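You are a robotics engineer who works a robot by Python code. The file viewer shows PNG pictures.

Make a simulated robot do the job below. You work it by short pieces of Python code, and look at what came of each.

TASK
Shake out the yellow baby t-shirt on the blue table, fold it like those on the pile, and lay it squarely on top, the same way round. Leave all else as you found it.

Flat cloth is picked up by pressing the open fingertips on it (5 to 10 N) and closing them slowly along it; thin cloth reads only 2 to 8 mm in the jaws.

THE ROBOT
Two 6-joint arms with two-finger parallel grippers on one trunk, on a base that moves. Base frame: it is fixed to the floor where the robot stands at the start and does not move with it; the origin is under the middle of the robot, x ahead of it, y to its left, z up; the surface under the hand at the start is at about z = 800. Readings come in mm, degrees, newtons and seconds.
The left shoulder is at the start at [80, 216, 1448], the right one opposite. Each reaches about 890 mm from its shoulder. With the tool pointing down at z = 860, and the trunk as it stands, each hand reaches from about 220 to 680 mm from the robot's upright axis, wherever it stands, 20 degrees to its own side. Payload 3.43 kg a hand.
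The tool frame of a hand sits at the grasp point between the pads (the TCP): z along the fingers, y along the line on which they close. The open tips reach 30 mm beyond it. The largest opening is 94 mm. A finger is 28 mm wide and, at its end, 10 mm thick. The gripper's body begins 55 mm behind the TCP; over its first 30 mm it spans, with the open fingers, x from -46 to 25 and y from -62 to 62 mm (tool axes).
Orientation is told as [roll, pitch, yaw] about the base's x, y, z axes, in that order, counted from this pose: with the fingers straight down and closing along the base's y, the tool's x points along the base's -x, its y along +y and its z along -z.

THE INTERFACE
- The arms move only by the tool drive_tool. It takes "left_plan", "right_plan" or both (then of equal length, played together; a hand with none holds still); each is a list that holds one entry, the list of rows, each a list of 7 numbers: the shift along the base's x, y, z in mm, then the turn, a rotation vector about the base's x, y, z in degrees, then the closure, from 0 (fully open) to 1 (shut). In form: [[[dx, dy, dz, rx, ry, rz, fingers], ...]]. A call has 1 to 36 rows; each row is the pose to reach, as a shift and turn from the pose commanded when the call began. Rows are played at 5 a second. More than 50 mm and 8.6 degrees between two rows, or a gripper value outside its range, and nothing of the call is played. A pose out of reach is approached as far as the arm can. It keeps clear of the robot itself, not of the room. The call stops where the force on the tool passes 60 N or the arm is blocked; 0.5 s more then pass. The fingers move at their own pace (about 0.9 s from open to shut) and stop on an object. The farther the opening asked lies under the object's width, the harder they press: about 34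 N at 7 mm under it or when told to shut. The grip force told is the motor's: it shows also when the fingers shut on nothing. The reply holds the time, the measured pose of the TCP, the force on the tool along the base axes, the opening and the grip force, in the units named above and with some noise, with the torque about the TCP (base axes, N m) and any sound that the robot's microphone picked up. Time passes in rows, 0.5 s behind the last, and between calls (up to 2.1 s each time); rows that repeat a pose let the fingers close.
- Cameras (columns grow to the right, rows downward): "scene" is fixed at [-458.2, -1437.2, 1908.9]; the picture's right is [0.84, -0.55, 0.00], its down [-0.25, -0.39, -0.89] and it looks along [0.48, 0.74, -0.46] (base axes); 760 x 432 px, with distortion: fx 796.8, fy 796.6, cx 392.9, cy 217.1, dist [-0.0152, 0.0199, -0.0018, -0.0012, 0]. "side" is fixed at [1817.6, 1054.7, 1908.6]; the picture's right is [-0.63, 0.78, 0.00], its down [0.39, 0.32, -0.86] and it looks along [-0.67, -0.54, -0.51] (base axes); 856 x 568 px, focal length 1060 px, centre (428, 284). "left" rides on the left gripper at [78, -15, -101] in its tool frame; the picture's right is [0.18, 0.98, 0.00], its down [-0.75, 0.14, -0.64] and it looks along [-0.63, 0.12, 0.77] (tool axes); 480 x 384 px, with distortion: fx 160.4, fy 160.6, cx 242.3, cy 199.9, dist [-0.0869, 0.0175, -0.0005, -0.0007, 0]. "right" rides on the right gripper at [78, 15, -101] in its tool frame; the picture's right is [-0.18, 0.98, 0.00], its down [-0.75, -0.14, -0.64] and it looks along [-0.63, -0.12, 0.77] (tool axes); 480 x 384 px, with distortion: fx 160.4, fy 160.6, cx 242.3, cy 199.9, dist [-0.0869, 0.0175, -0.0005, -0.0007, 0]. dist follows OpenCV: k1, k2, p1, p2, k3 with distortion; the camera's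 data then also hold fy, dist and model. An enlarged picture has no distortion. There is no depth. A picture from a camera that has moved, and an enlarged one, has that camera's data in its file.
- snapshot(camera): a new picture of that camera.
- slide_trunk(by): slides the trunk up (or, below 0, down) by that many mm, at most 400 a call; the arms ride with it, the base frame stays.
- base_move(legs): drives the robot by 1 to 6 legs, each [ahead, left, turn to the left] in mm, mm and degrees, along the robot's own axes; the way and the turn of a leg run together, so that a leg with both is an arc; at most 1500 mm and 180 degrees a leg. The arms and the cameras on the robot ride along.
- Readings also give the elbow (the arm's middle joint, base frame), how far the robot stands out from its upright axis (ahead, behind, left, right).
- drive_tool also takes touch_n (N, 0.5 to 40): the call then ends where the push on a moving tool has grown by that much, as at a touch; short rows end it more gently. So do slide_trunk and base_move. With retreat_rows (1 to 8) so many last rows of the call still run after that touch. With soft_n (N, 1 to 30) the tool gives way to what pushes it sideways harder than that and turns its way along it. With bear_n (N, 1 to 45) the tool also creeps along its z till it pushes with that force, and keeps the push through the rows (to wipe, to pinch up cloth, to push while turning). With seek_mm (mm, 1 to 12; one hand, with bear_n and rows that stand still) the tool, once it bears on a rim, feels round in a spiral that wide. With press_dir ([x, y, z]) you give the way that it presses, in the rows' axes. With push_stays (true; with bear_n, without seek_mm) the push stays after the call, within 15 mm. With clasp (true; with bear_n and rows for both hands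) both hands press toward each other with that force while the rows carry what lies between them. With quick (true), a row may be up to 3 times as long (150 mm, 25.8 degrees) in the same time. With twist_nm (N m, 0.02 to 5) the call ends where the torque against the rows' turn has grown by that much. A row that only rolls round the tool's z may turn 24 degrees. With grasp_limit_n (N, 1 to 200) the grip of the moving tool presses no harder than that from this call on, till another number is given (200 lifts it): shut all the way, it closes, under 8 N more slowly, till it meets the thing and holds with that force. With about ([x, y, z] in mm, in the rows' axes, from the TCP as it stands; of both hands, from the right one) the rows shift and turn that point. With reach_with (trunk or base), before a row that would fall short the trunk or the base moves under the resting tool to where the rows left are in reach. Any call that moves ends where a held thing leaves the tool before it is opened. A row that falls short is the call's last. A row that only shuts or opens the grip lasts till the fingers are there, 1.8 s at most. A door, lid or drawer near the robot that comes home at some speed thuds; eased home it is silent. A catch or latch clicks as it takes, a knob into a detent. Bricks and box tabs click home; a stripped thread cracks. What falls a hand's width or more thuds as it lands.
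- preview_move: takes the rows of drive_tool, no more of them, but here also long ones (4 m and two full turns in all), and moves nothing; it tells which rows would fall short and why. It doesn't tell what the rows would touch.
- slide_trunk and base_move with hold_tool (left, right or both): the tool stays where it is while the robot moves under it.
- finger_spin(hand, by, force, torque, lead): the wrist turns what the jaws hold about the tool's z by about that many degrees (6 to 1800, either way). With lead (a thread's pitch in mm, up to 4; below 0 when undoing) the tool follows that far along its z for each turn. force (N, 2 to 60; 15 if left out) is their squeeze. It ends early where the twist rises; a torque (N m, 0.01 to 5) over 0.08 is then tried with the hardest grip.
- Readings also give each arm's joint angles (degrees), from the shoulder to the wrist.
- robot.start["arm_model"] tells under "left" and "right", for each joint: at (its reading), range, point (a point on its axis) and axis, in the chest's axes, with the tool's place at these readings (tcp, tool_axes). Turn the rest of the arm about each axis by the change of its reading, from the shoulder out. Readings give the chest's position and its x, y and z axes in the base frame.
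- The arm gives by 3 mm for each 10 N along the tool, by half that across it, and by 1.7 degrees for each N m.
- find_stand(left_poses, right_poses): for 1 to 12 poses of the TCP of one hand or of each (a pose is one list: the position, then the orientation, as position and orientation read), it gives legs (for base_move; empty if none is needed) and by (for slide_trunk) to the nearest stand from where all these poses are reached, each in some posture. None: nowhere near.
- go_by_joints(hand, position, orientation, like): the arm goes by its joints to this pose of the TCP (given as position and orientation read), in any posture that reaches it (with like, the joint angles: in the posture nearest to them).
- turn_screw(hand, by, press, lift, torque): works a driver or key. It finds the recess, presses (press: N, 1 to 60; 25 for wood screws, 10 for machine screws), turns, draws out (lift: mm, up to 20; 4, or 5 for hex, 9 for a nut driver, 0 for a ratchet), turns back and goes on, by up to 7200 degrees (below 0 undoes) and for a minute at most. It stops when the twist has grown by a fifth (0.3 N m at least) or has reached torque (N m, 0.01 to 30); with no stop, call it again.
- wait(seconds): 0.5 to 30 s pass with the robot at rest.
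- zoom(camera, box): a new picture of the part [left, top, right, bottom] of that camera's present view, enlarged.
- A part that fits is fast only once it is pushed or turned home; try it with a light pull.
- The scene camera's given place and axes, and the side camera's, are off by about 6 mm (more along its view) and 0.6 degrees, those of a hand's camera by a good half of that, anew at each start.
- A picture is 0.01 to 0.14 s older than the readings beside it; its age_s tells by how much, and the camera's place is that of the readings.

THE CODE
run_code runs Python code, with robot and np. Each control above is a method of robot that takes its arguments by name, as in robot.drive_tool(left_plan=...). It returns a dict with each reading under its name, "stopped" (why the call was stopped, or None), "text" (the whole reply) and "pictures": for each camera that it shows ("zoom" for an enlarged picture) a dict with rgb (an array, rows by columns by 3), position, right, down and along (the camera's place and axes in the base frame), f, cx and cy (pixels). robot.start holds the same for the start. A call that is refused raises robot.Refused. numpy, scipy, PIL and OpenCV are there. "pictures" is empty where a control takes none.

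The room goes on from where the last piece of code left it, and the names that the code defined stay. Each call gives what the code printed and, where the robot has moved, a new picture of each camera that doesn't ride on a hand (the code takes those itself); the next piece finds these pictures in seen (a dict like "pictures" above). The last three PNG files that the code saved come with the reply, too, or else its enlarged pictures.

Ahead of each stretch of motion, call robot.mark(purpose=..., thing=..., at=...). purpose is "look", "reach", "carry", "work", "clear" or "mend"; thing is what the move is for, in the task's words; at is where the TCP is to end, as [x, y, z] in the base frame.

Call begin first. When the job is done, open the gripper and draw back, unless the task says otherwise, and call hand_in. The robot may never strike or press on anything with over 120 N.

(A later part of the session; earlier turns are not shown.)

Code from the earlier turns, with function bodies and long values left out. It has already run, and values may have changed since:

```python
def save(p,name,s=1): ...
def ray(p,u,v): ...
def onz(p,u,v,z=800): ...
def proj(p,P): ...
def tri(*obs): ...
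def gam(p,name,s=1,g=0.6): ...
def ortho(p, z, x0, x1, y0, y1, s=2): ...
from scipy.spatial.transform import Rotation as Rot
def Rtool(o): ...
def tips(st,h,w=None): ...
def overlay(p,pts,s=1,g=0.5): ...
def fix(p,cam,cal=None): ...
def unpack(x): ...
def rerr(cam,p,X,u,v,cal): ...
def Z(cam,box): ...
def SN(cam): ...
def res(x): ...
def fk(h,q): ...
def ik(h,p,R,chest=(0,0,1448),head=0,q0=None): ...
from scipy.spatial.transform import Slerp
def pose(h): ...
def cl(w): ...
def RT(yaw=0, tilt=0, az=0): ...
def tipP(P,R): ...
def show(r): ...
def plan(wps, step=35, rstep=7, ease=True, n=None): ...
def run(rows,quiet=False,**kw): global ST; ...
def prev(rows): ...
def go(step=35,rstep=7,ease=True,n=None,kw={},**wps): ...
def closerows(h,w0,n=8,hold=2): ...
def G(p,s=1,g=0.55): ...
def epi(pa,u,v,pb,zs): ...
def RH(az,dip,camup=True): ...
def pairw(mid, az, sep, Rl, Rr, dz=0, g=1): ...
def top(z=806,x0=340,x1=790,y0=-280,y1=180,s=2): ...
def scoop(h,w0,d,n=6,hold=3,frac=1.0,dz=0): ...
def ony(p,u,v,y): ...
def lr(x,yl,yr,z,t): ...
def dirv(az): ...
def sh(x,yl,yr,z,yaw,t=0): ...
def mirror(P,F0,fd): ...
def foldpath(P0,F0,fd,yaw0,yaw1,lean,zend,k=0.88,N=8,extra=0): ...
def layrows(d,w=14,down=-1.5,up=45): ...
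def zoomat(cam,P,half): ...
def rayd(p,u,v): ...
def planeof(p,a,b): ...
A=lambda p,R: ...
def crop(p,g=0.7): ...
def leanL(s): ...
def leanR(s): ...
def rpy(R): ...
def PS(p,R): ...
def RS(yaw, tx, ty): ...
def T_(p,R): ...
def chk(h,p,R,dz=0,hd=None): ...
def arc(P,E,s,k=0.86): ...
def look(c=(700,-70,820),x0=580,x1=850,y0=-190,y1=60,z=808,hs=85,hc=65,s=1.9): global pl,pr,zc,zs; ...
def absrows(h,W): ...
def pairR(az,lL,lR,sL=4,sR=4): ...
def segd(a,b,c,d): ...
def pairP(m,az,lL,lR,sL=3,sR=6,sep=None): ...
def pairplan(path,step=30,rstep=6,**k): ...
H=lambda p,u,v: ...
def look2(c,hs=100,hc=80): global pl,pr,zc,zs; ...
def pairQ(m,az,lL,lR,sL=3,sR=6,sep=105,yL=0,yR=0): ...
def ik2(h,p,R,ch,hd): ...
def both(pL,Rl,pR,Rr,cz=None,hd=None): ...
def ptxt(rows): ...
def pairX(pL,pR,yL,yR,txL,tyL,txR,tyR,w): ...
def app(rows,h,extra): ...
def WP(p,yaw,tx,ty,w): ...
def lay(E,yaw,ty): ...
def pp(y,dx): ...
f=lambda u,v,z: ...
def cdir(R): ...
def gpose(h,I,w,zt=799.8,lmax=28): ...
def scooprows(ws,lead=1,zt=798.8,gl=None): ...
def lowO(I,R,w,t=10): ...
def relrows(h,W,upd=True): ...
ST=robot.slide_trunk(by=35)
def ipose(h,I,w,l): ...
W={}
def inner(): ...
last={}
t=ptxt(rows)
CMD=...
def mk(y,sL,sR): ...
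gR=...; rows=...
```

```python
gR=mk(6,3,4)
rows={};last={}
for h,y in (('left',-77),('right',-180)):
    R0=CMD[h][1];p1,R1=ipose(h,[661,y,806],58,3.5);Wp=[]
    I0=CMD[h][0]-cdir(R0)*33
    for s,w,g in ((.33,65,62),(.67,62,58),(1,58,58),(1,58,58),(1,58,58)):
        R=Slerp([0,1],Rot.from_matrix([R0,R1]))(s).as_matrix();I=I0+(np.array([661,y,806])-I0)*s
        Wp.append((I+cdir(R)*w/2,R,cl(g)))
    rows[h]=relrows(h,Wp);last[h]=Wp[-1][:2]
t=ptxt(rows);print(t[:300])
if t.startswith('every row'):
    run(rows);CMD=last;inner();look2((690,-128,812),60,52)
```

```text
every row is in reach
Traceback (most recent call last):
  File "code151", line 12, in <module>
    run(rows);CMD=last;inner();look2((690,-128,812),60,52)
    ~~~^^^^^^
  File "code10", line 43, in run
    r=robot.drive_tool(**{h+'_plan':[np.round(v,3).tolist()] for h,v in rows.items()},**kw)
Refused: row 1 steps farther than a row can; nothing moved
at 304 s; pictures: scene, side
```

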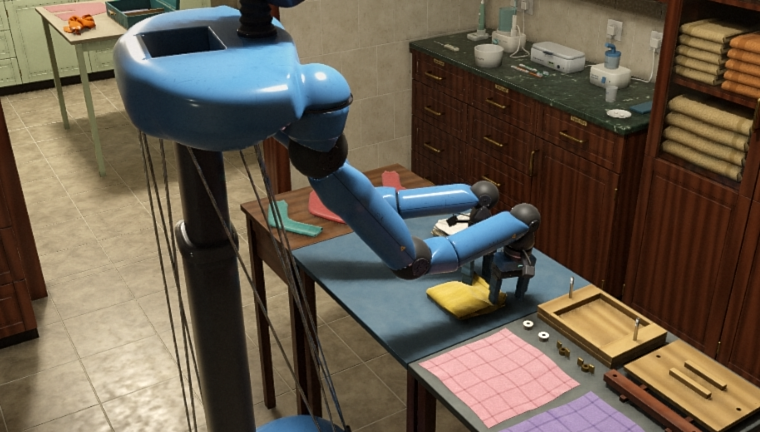

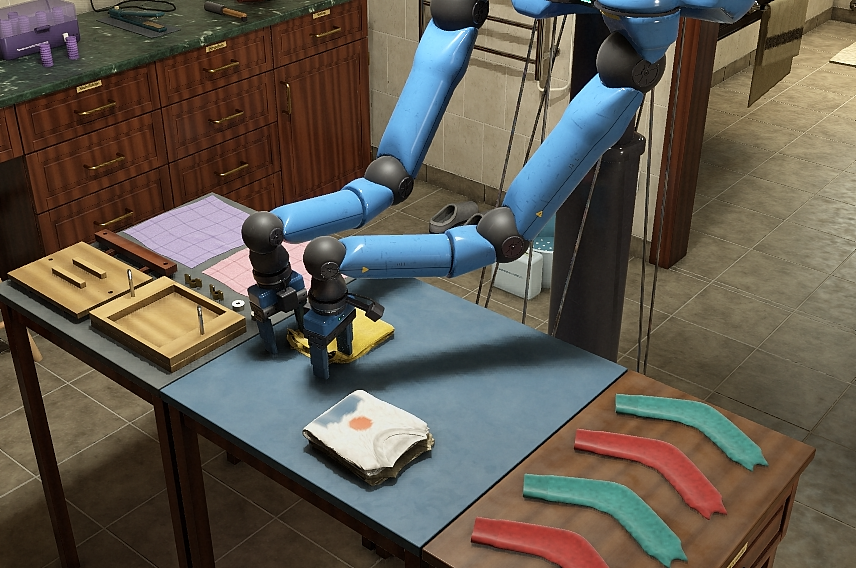

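```python
np.set_printoptions(suppress=True,linewidth=160)
print(rows['left'].round(2));print(rows['right'].round(2));print(CMD)
```

```text
[[ -0.93 -16.43  -0.88  -1.65   0.23 -28.     0.34]
 [-10.34 -29.91  -1.23  -3.36   0.47 -56.86   0.38]
 [-24.09 -36.18  -1.21  -5.01   0.7  -84.86   0.38]
 [-24.09 -36.18  -1.21  -5.01   0.7  -84.86   0.38]
 [-24.09 -36.18  -1.21  -5.01   0.7  -84.86   0.38]]
[[ -0.09  15.96  -0.78   1.92  -0.04  27.33   0.34]
 [ -8.39  29.55  -0.97   3.89  -0.09  55.49   0.38]
 [-21.24  36.56  -0.82   5.8   -0.13  82.81   0.38]
 [-21.24  36.56  -0.82   5.8   -0.13  82.81   0.38]
 [-21.24  36.56  -0.82   5.8   -0.13  82.81   0.38]]
{'left': (array([693.43498965, -71.84885316, 805.26934482]), array([[-0.16180205,  0.98287847, -0.08814761],
       [ 0.98538272,  0.15609536, -0.06822848],
       [-0.05330087, -0.09789864, -0.99376802]])), 'right': (array([ 693.22690714, -186.27197633,  805.17001963]), array([[-0.19756249, -0.97657294, -0.08528979],
       [-0.97776124,  0.19005989,  0.08865776],
       [-0.0703706 ,  0.1009085 , -0.99240388]]))}
at 304 s; pictures: none, as the robot has not moved
```

```python
R0=np.diag([-1.,1,-1])
print(pose('left')[1].round(3),CMD['left'][1].round(3))
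for y,sL,sR in ((10,4,5),(6,3,4),(5,2,3),(4,1.5,2.5)):
    gR=mk(y,sL,sR);rows={}
    for h,yy in (('left',-77),('right',-180)):
        Wp=[]
        for w,l in ((58,4),(58,7),(40,10),(28,14),(18,19),(8,24)):
            p,R=ipose(h,[661,yy,809],w,l);Wp.append((p,R,cl(w)))
        rows[h]=relrows(h,Wp)
    print(y,sL,sR,rows['left'][0].round(1),ptxt(rows)[:110])
```

```text
[[-0.163  0.983 -0.087]
 [ 0.985  0.158 -0.062]
 [-0.047 -0.096 -0.994]] [[-0.162  0.983 -0.088]
 [ 0.985  0.156 -0.068]
 [-0.053 -0.098 -0.994]]
10 4 5 [-4.4 -0.6  1.4 -0.  -1.  -0.   0.4] every row is in reach
6 3 4 [-4.1 -3.1  1.6  0.7 -1.3 -4.1  0.4] every row is in reach
5 2 3 [-4.1 -4.1  1.7  1.6 -1.3 -5.1  0.4] every row is in reach
4 1.5 2.5 [-4.1 -4.9  1.8  2.  -1.3 -6.2  0.4] every row is in reach
at 304 s; pictures: scene, side
```

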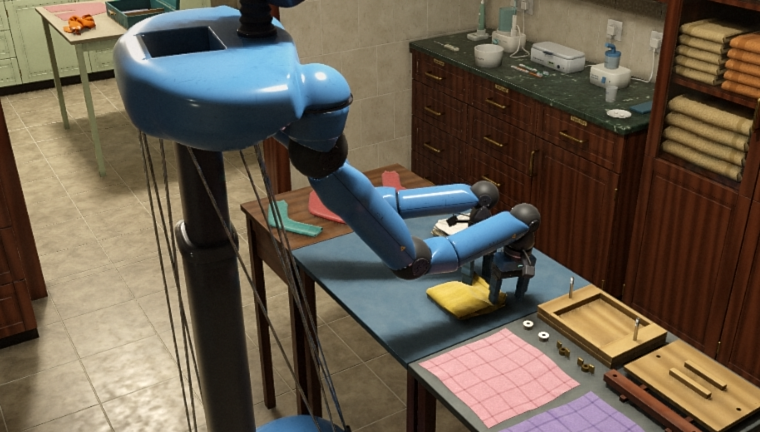

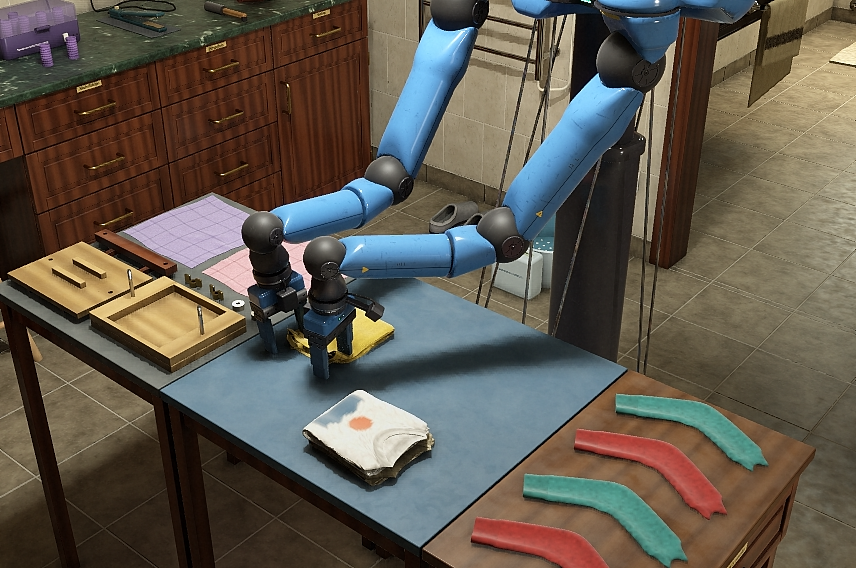

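```python
gR=mk(5,2,3)
YY={'left':-77,'right':-180}
def doW(Wd,**kw):
    global CMD
    rows={h:relrows(h,Wd[h]) for h in Wd}
    t=ptxt(rows)
    if not t.startswith('every row'): print(t[:400]);return False
    run(rows,**kw)
    CMD=dict(CMD)
    for h in Wd: CMD[h]=Wd[h][-1][:2]
    return True
def step1():
    Wd={}
    for h,y in YY.items():
        Ra=CMD[h][1];p1,Rb=ipose(h,[661,y,806],58,3.5);Wp=[]
        Ia=CMD[h][0]-cdir(Ra)*33
        for s,w,g in ((.33,65,62),(.67,62,58),(1,58,58),(1,58,58),(1,58,58)):
            R=Slerp([0,1],Rot.from_matrix([Ra,Rb]))(s).as_matrix();I=Ia+(np.array([661,y,806])-Ia)*s
            Wp.append((I+cdir(R)*w/2,R,cl(g)))
        Wd[h]=Wp
    return doW(Wd)
if step1(): inner();look2((690,-128,812),60,52)
```

```text
stopped: None t 305.6
left [691.9 -74.1 835.9] [-4.0, -1.7, -85.9] tip [689.9 -75.1 806.5] F [1.1, 0.1, 6.3] w 57.8 g 0.1 q [-25.0, 30.0, 0.0, 67.0, 4.0, -100.0, -50.0]
right [ 691.8 -184.4  835.8] [4.0, -2.9, 83.6] tip [ 689.9 -182.7  806.4] F [3.2, -1.7, 3.9] w 57.6 g 0.1 q [-9.0, 27.0, 0.0, 73.0, 3.0, -103.0, -85.0]
chest [152.4, 46.3, 1330.3] [155.5, 46.8, -10.7] []
left I [661.1 -77.1 808.5] O [718.7 -73.1 804.5] low 803.5
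right I [ 661.4 -179.6  808.4] O [ 718.5 -185.8  804.4] low 803.2
at 306 s; pictures: scene, side, zs.png, zc.png, lr.png
```

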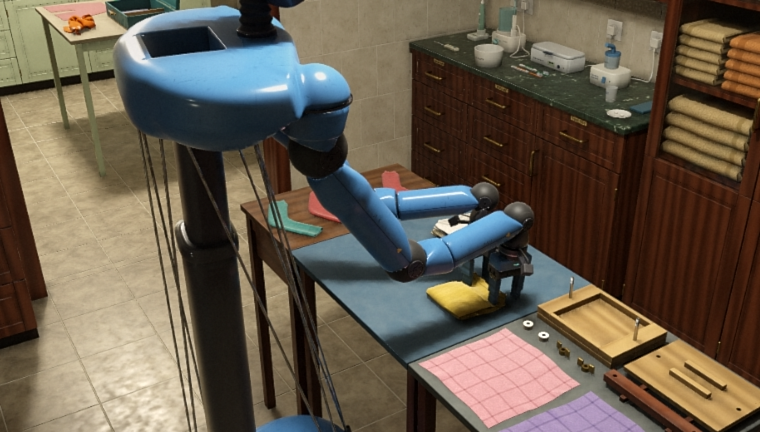

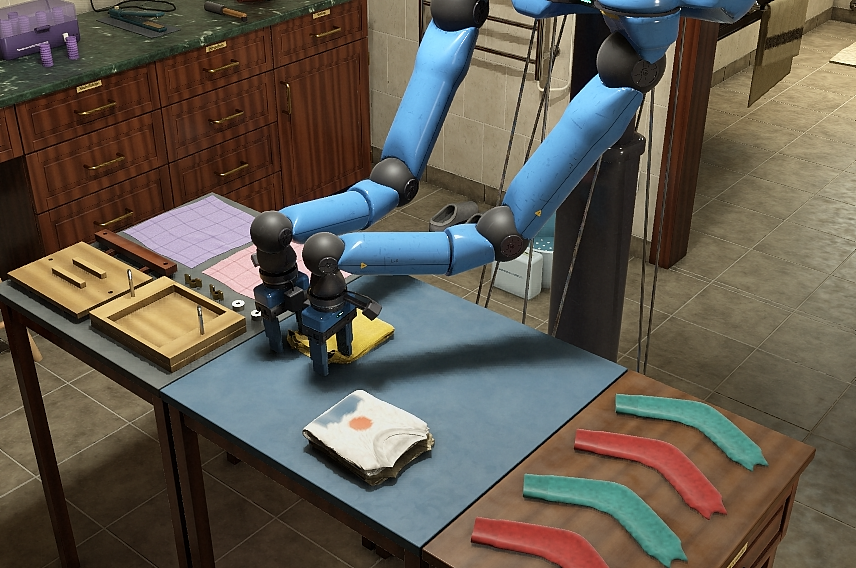

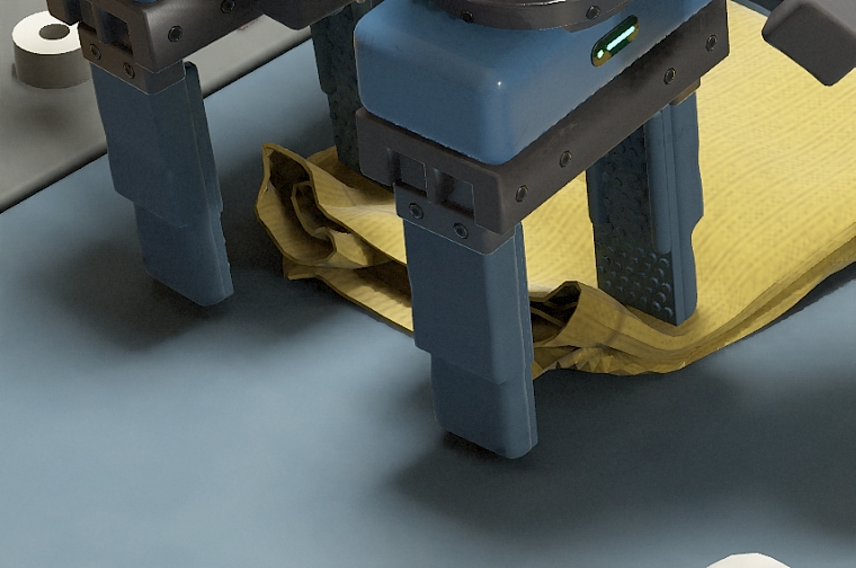

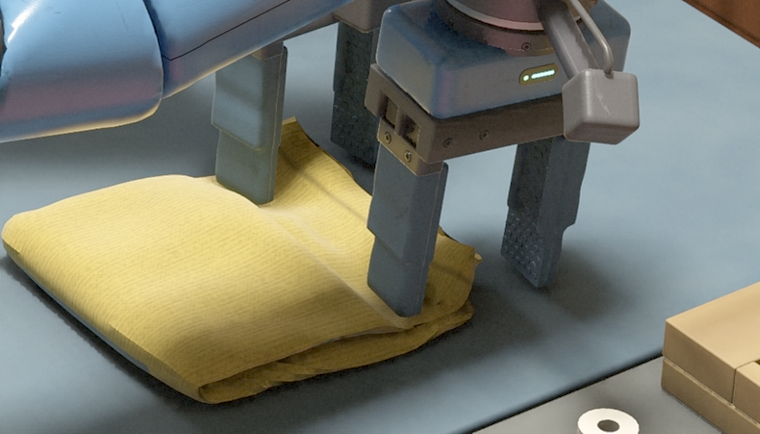

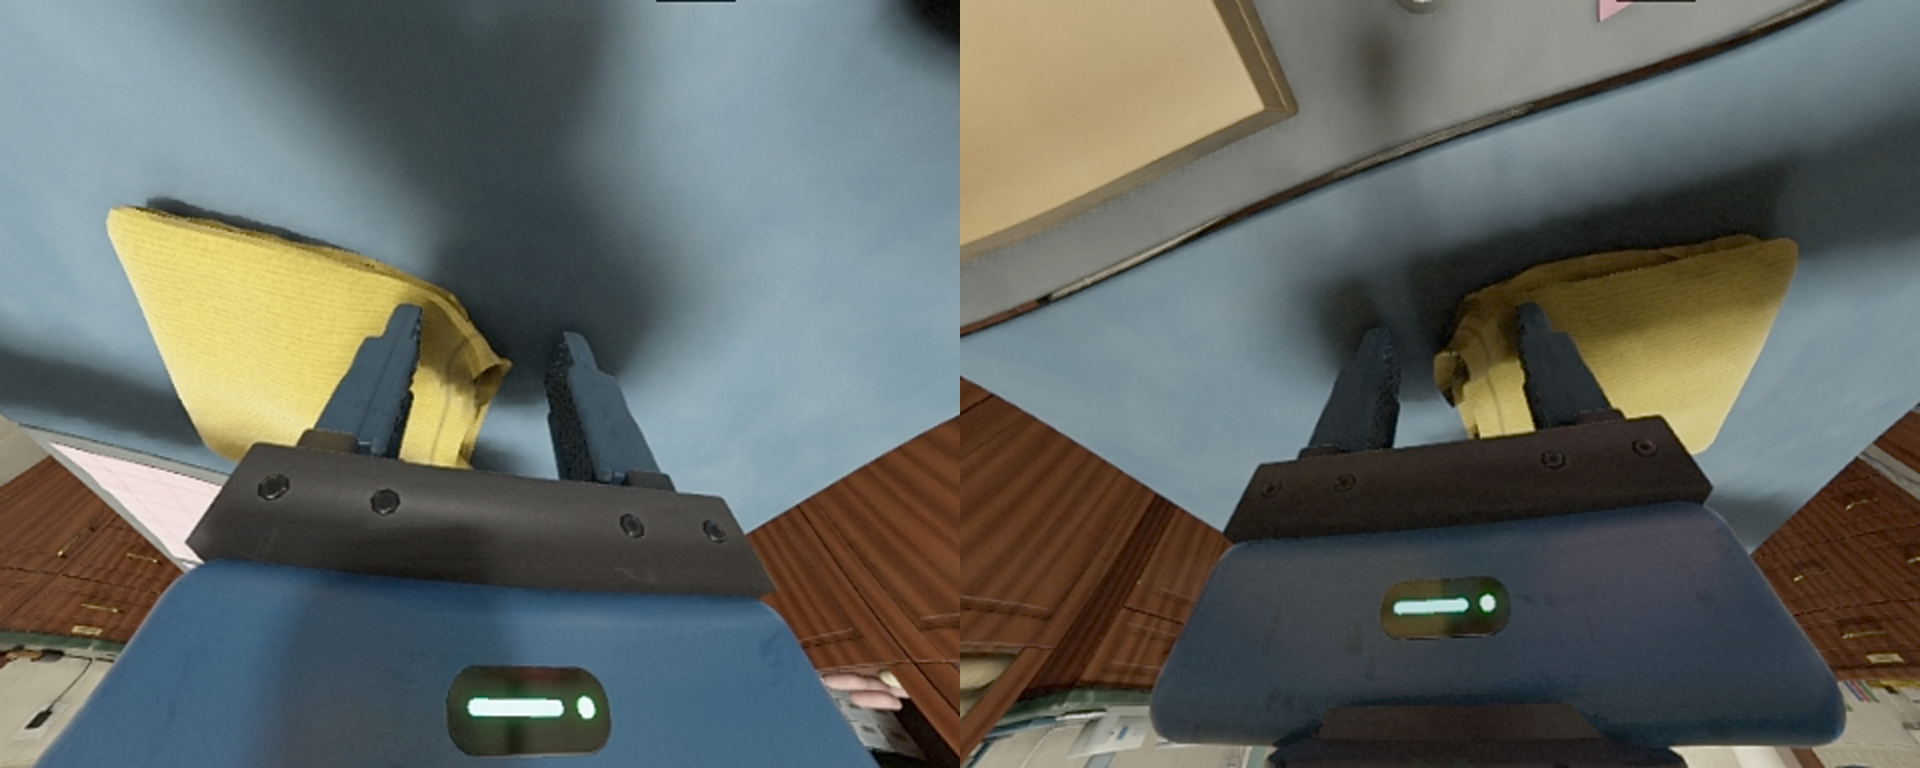

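```python
II={'left':np.array([660.5,-77,805.2]),'right':np.array([660.5,-180,804.8])}
DZ={'left':7.4,'right':7.2}
def gp(h,w,lmax=24):
    I=II[h]
    for l in np.arange(3,lmax+.01,.1):
        if lowO(I,gR(l)[h],w,10)<=I[2]-DZ[h]: break
    R=gR(l)[h];return I+cdir(R)*w/2,R,l
def step2(ws,gs):
    Wd={h:[(*gp(h,w)[:2],cl(g)) for w,g in zip(ws,gs)] for h in II}
    print([round(gp('left',w)[2],1) for w in ws])
    return doW(Wd)
robot.mark(purpose='work',thing='scoop up all layers at the open end of the yellow t-shirt',at=[678,-128,834])
if step2([58,55,51,47,43,39,35,31,27,23,23],[54,50,46,42,38,34,30,26,23,23,23]): inner();look2((690,-128,812),60,52)
```

```text
[np.float64(5.9), np.float64(6.1), np.float64(6.6), np.float64(7.0), np.float64(7.6), np.float64(8.3), np.float64(9.0), np.float64(10.0), np.float64(11.1), np.float64(12.5), np.float64(12.5)]
stopped: None t 307.9
left [678.3 -75.9 834.3] [-12.3, -0.7, -85.6] tip [672.1 -76.7 805.5] F [1.2, -1.4, 4.8] w 22.7 g 0.7 q [-24.0, 33.0, 0.0, 61.0, 8.0, -104.0, -50.0]
right [ 678.7 -182.5  834.3] [11.9, -2.1, 83.6] tip [ 672.8 -180.8  805.5] F [3.8, 0.1, 6.9] w 22.9 g 0.4 q [-9.0, 29.0, 0.0, 68.0, 3.0, -109.0, -85.0]
chest [152.6, 46.4, 1330.3] [155.5, 46.8, -10.7] []
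left I [661.  -77.6 807.9] O [683.1 -75.9 803.1] low 801.2
right I [ 661.6 -179.6  807.8] O [ 683.9 -181.9  803.1] low 801.0
at 308 s; pictures: scene, side, zs.png, zc.png, lr.png
```

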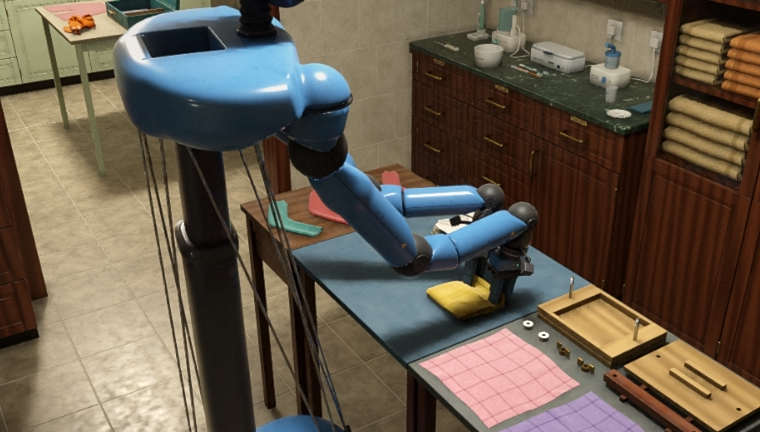

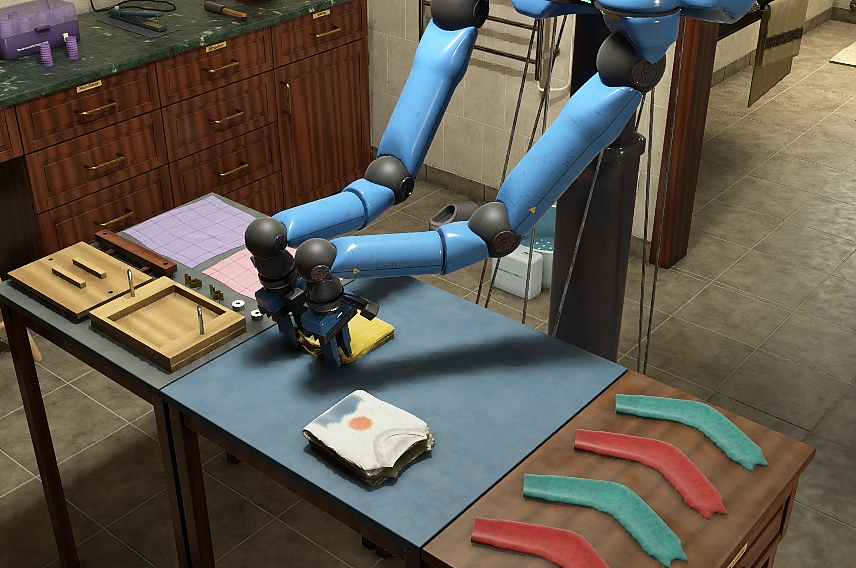

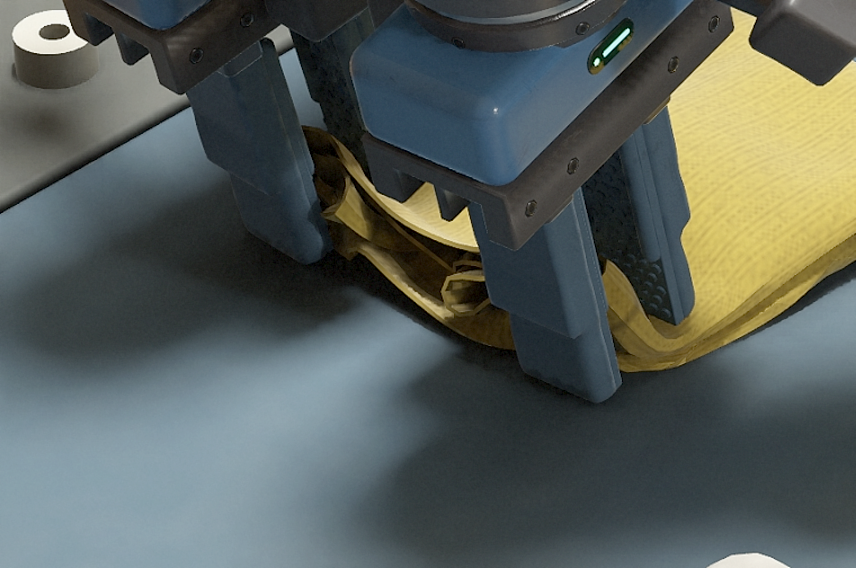

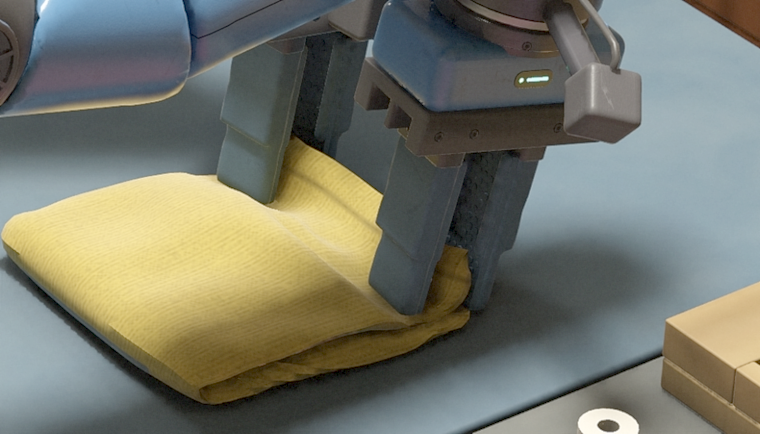

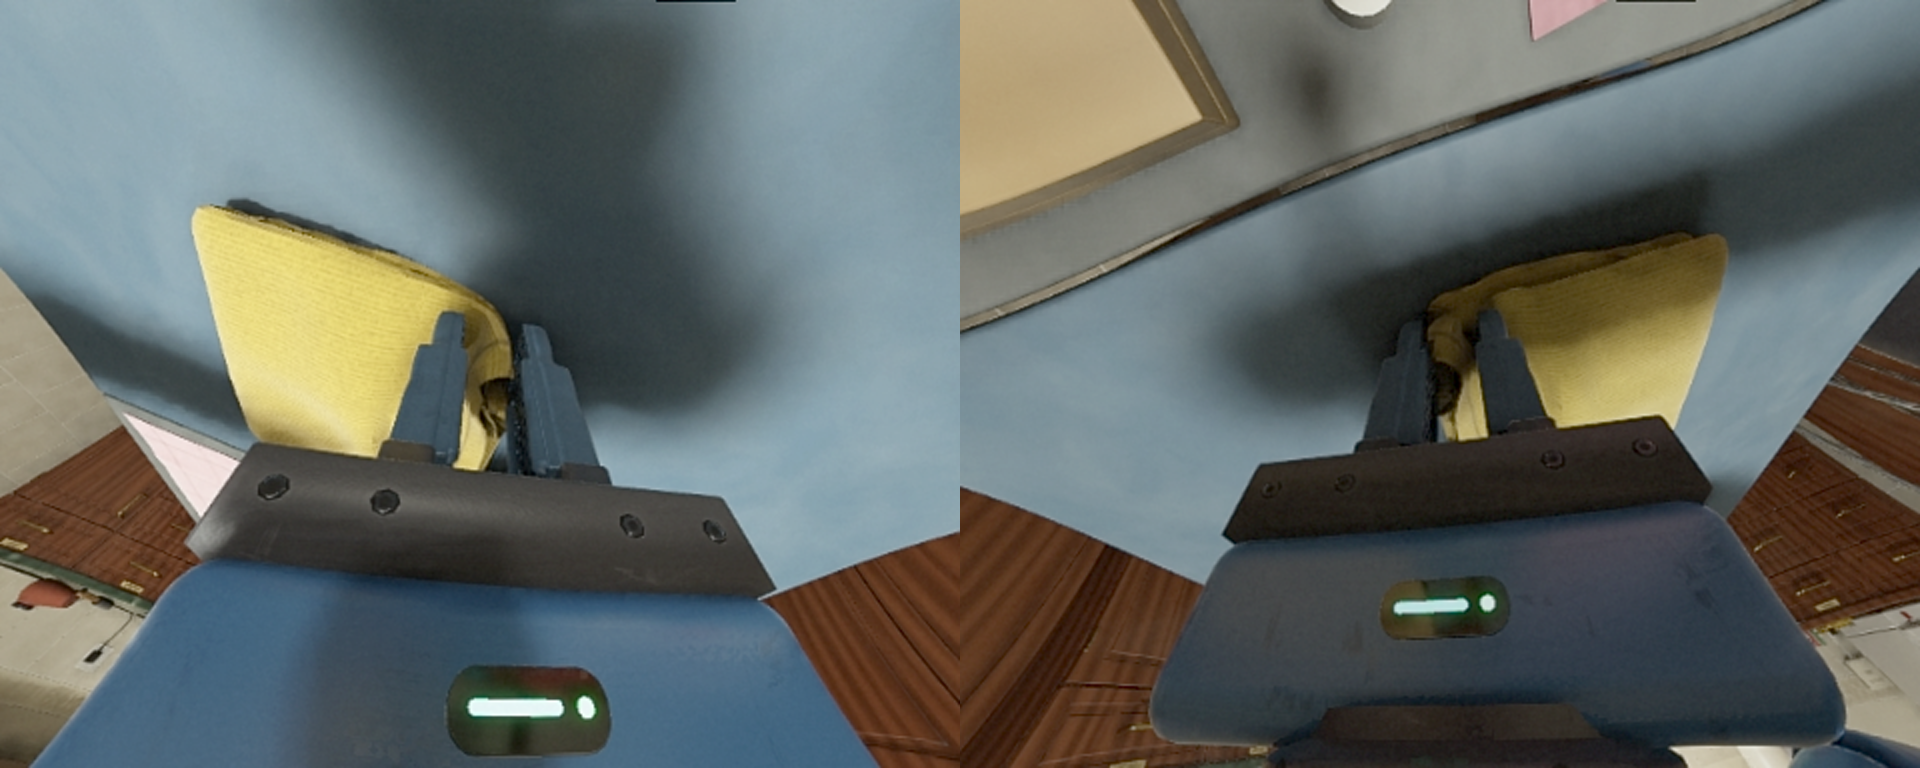

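```python
if step2([23,20,17,14,11,9,8,8,8,8],[19,16,13,9,0,0,0,0,0,0]):
    inner()
    robot.mark(purpose='carry',thing='folded yellow t-shirt',at=[680,-128,872])
    def step3():
        Wd={}
        for h in II:
            p,Ra=CMD[h];Wp=[]
            for dz,dx,l in ((6,1,21.5),(15,3,19),(26,6,15),(36,10,11),(40,12,9)):
                Wp.append((p+[dx,0,dz],gR(l)[h],1))
            Wd[h]=Wp
        return doW(Wd)
    step3();look2((680,-128,825),70,58)
```

```text
[np.float64(12.5), np.float64(13.9), np.float64(15.6), np.float64(17.7), np.float64(20.5), np.float64(22.8), np.float64(24.0), np.float64(24.0), np.float64(24.0), np.float64(24.0)]
stopped: None t 310.6
left [676.6 -76.2 833.6] [-23.9, 0.2, -85.6] tip [664.7 -77.  806.6] F [0.5, -0.4, 6.1] w 6.1 g 27.6 q [-22.0, 41.0, 0.0, 45.0, 14.0, -105.0, -52.0]
right [ 675.9 -181.5  833. ] [23.1, -0.9, 83.1] tip [ 664.5 -179.7  805.9] F [2.1, 0.8, 6.4] w 5.9 g 22.2 q [-10.0, 37.0, 0.0, 52.0, 3.0, -112.0, -84.0]
chest [152.2, 46.5, 1330.3] [155.4, 46.8, -10.7] []
left I [661.9 -77.2 807.9] O [667.5 -76.8 805.4] low 802.1
right I [ 661.8 -179.4  807. ] O [ 667.2 -180.   804.7] low 801.4
stopped: None t 312.3
left [681.  -75.8 872.9] [-9.2, -1.2, -85.7] tip [676.3 -76.8 843.8] F [-0.9, -1.1, -1.5] w 5.9 g 26.5 q [-24.0, 32.0, 0.0, 71.0, 7.0, -109.0, -49.0]
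right [ 680.8 -181.7  873.4] [9.6, -2.2, 83.5] tip [ 676.  -180.   844.3] F [0.3, -0.8, 1.0] w 5.6 g 21.3 q [-10.0, 29.0, 0.0, 76.0, 3.0, -114.0, -84.0]
chest [153.3, 46.0, 1330.3] [155.5, 46.8, -10.7] []
at 312 s; pictures: scene, side, zs.png, zc.png, lr.png
```

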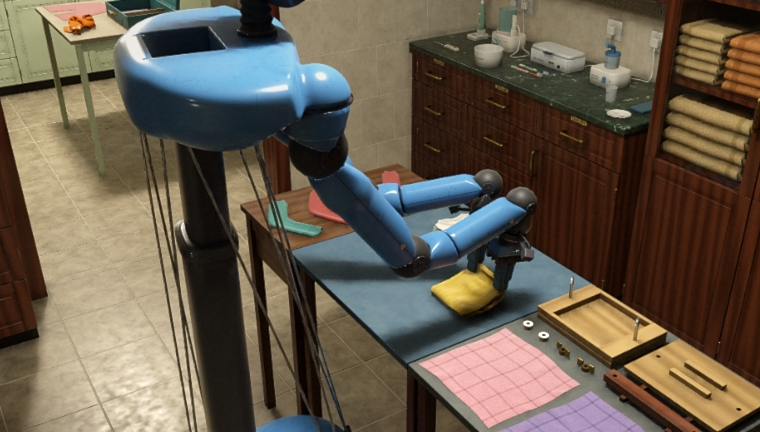

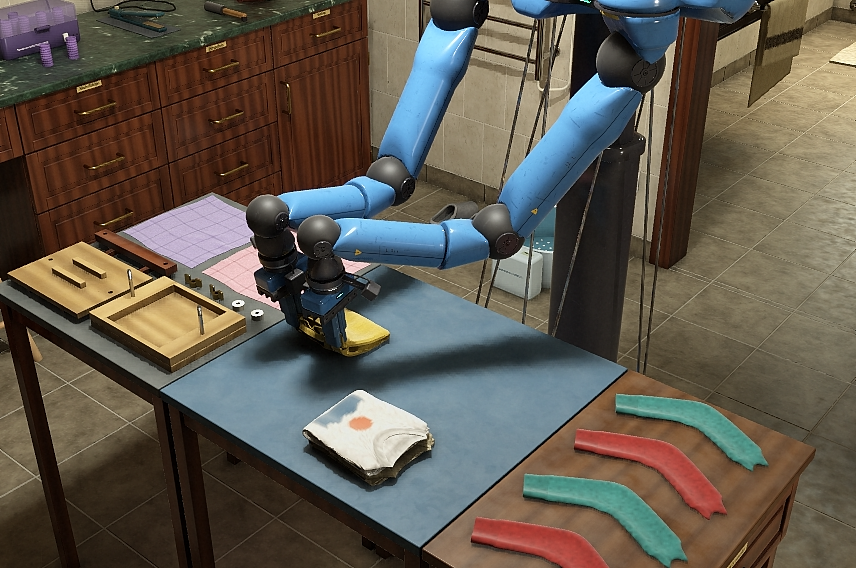

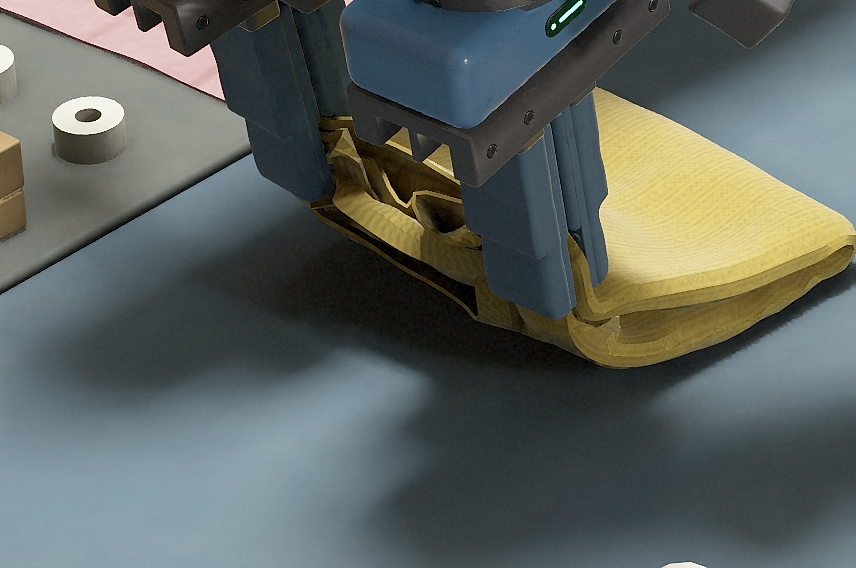

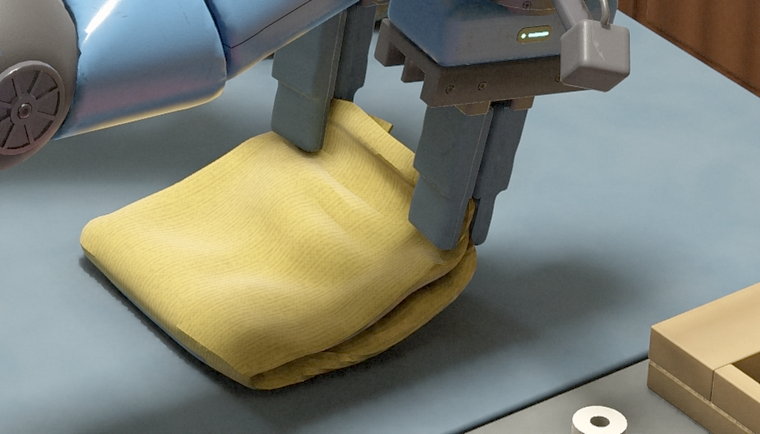

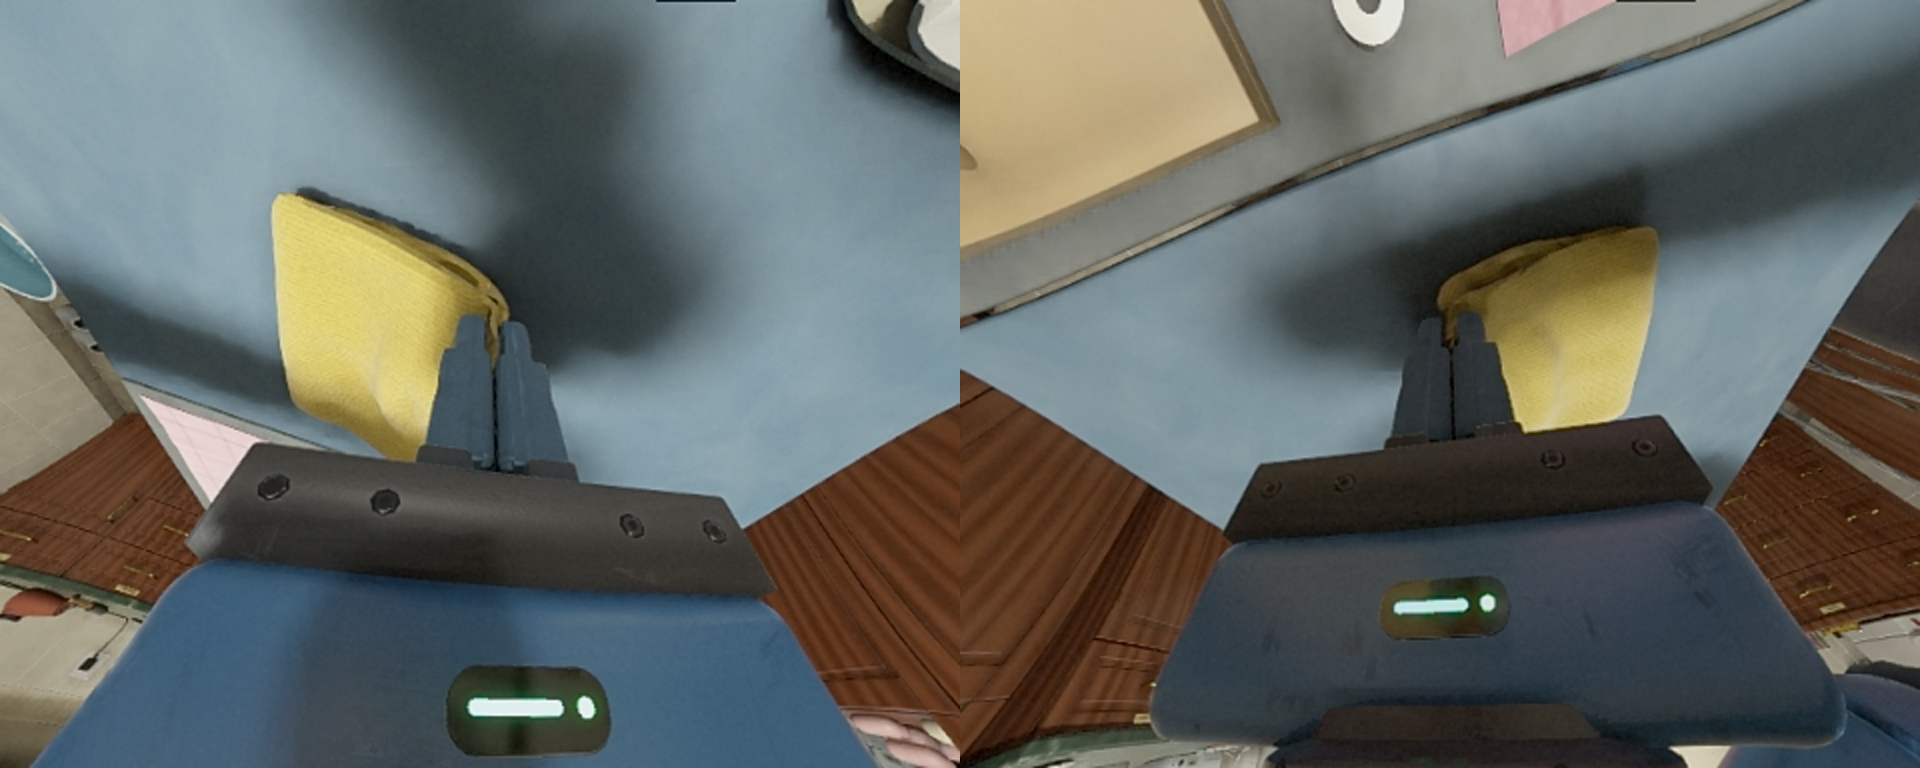

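```python
za=zoomat('side',(678,-125,845),42);gam(za,'za4.png',1.5,.45)
zl=Z('left',[205,120,295,200]);zr=Z('right',[190,120,280,200])
save({'rgb':np.hstack([G(zl,1.9,.55),G(zr,1.9,.45)])},'zl.png')
print(za['rgb'].shape)
```

```text
(568, 856, 3)
at 312 s; pictures: za4.png, zl.png
```

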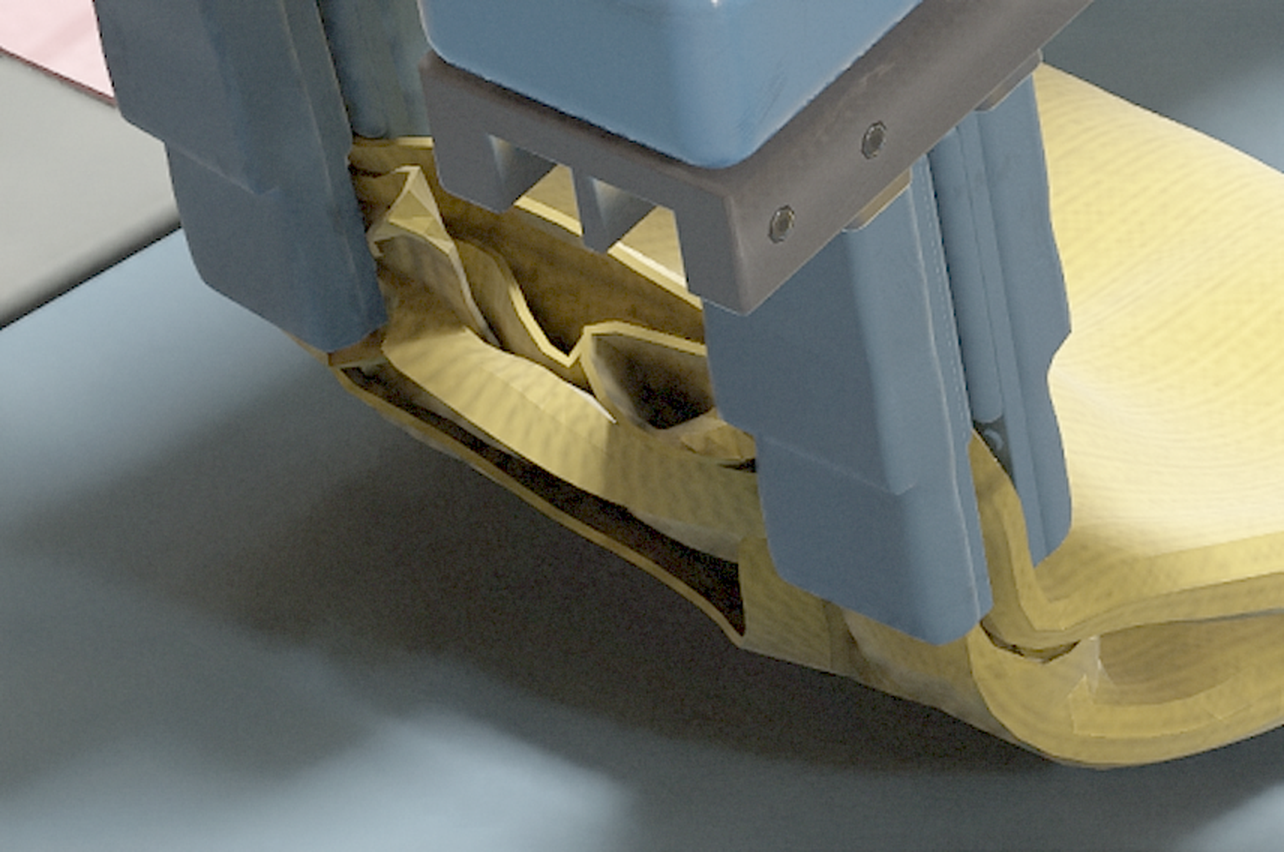

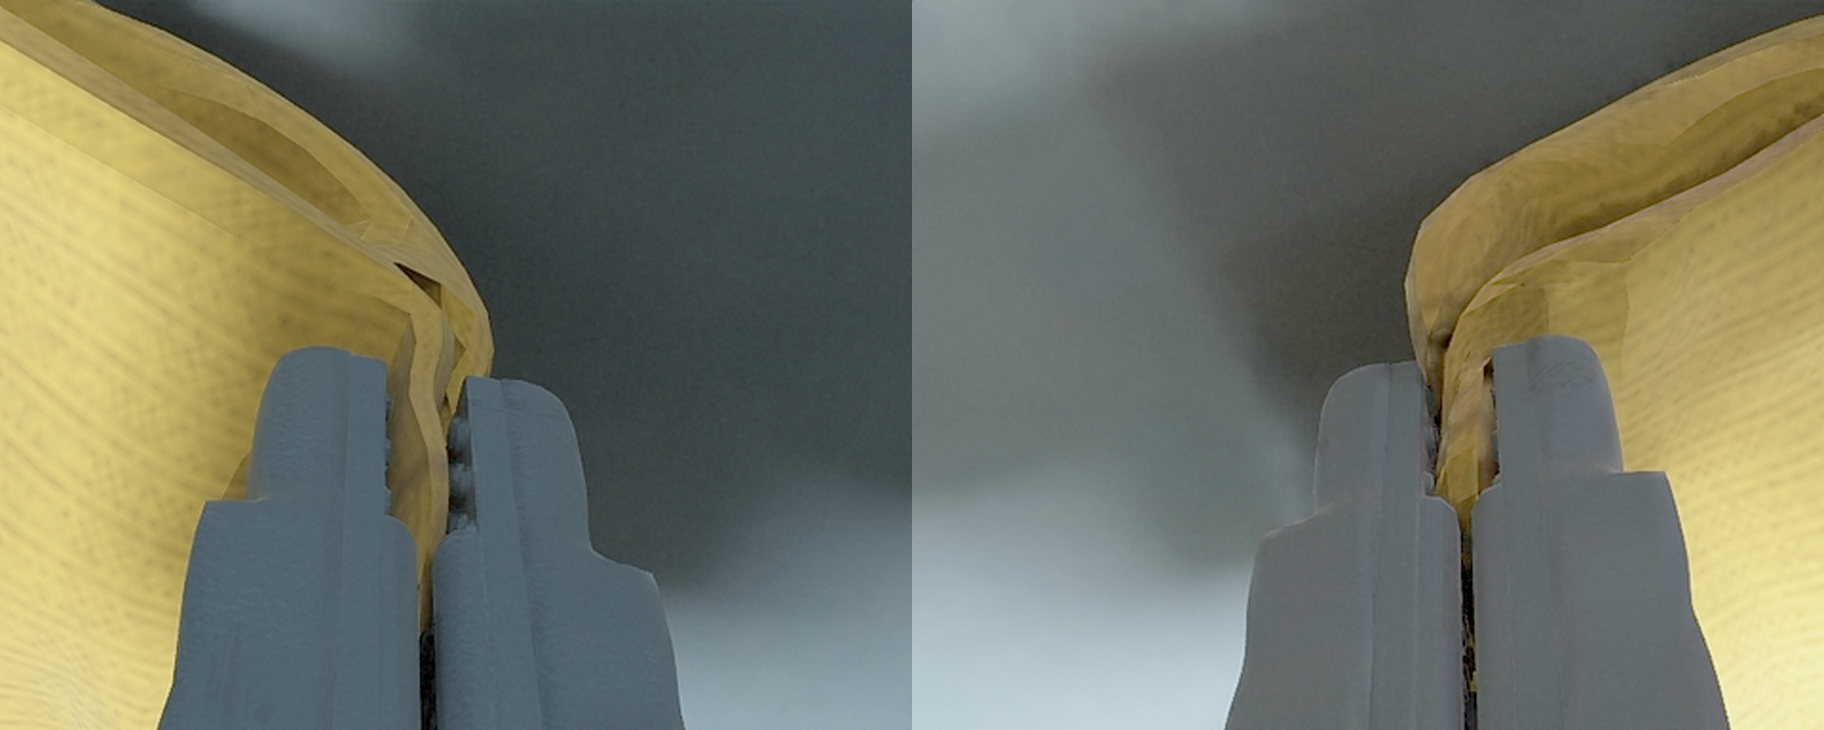

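```python
SEP2=103.5
def PQ(m,az,a,b,sL,sR,yL=5,yR=-5,sep=None): return pairQ(m,az,a,b,sL=sL,sR=sR,sep=sep or SEP2,yL=yL,yR=yR)
def pplan(L,step=25,rstep=6,g=1,check=True):
    Wd={'left':[],'right':[]}
    for a in L:
        pL,Rl,pR,Rr=PQ(*a)
        if check: both(pL,Rl,pR,Rr)
        Wd['left'].append((T_(pL,Rl),Rl,g));Wd['right'].append((T_(pR,Rr),Rr,g))
    return plan(Wd,step=step,rstep=rstep)
rows=pplan([([688,-128.5,880],89,0,4,2,3.5),([700,-128,925],89,8,13,2,4),([718,-124,975],88,16,20,2,4)],step=18)
t=ptxt(rows);print(len(rows['left']),t[:300])
if t.startswith('every row'):
    robot.mark(purpose='carry',thing='folded yellow t-shirt',at=[710,-124,1003])
    run(rows);look2((715,-125,900),95,80)
```

```text
[689. -77. 880.] [ 687. -180.  880.] L [  81.    2. -110.  -49.] 0.0 R [  92.    4. -111.  -84.] 0.0 clear 127
[701. -76. 925.] [ 699. -180.  925.] L [  90.   -3. -112.  -50.] 0.0 R [ 101.    4. -111.  -84.] 0.0 clear 129
[720. -72. 975.] [ 716. -176.  975.] L [  97.   -8. -113.  -53.] 0.0 R [ 107.    4. -111.  -83.] 0.0 clear 129
9 every row is in reach
stopped: None t 314.5
left [ 711.4  -70.6 1002.8] [15.8, -3.2, -87.9] tip [719.5 -71.9 974.5] F [-0.5, -0.5, -0.3] w 5.9 g 26.0 q [-28.0, 30.0, 0.0, 97.0, -8.0, -113.0, -53.0]
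right [ 706.1 -177.8 1002.5] [-19.8, -5.4, 84.8] tip [ 716.3 -176.1  974.9] F [0.0, 1.1, -0.3] w 4.9 g 34.0 q [-10.0, 24.0, 0.0, 107.0, 4.0, -111.0, -83.0]
chest [153.2, 45.9, 1330.3] [155.5, 46.8, -10.7] []
at 315 s; pictures: scene, side, zs.png, zc.png, lr.png
```

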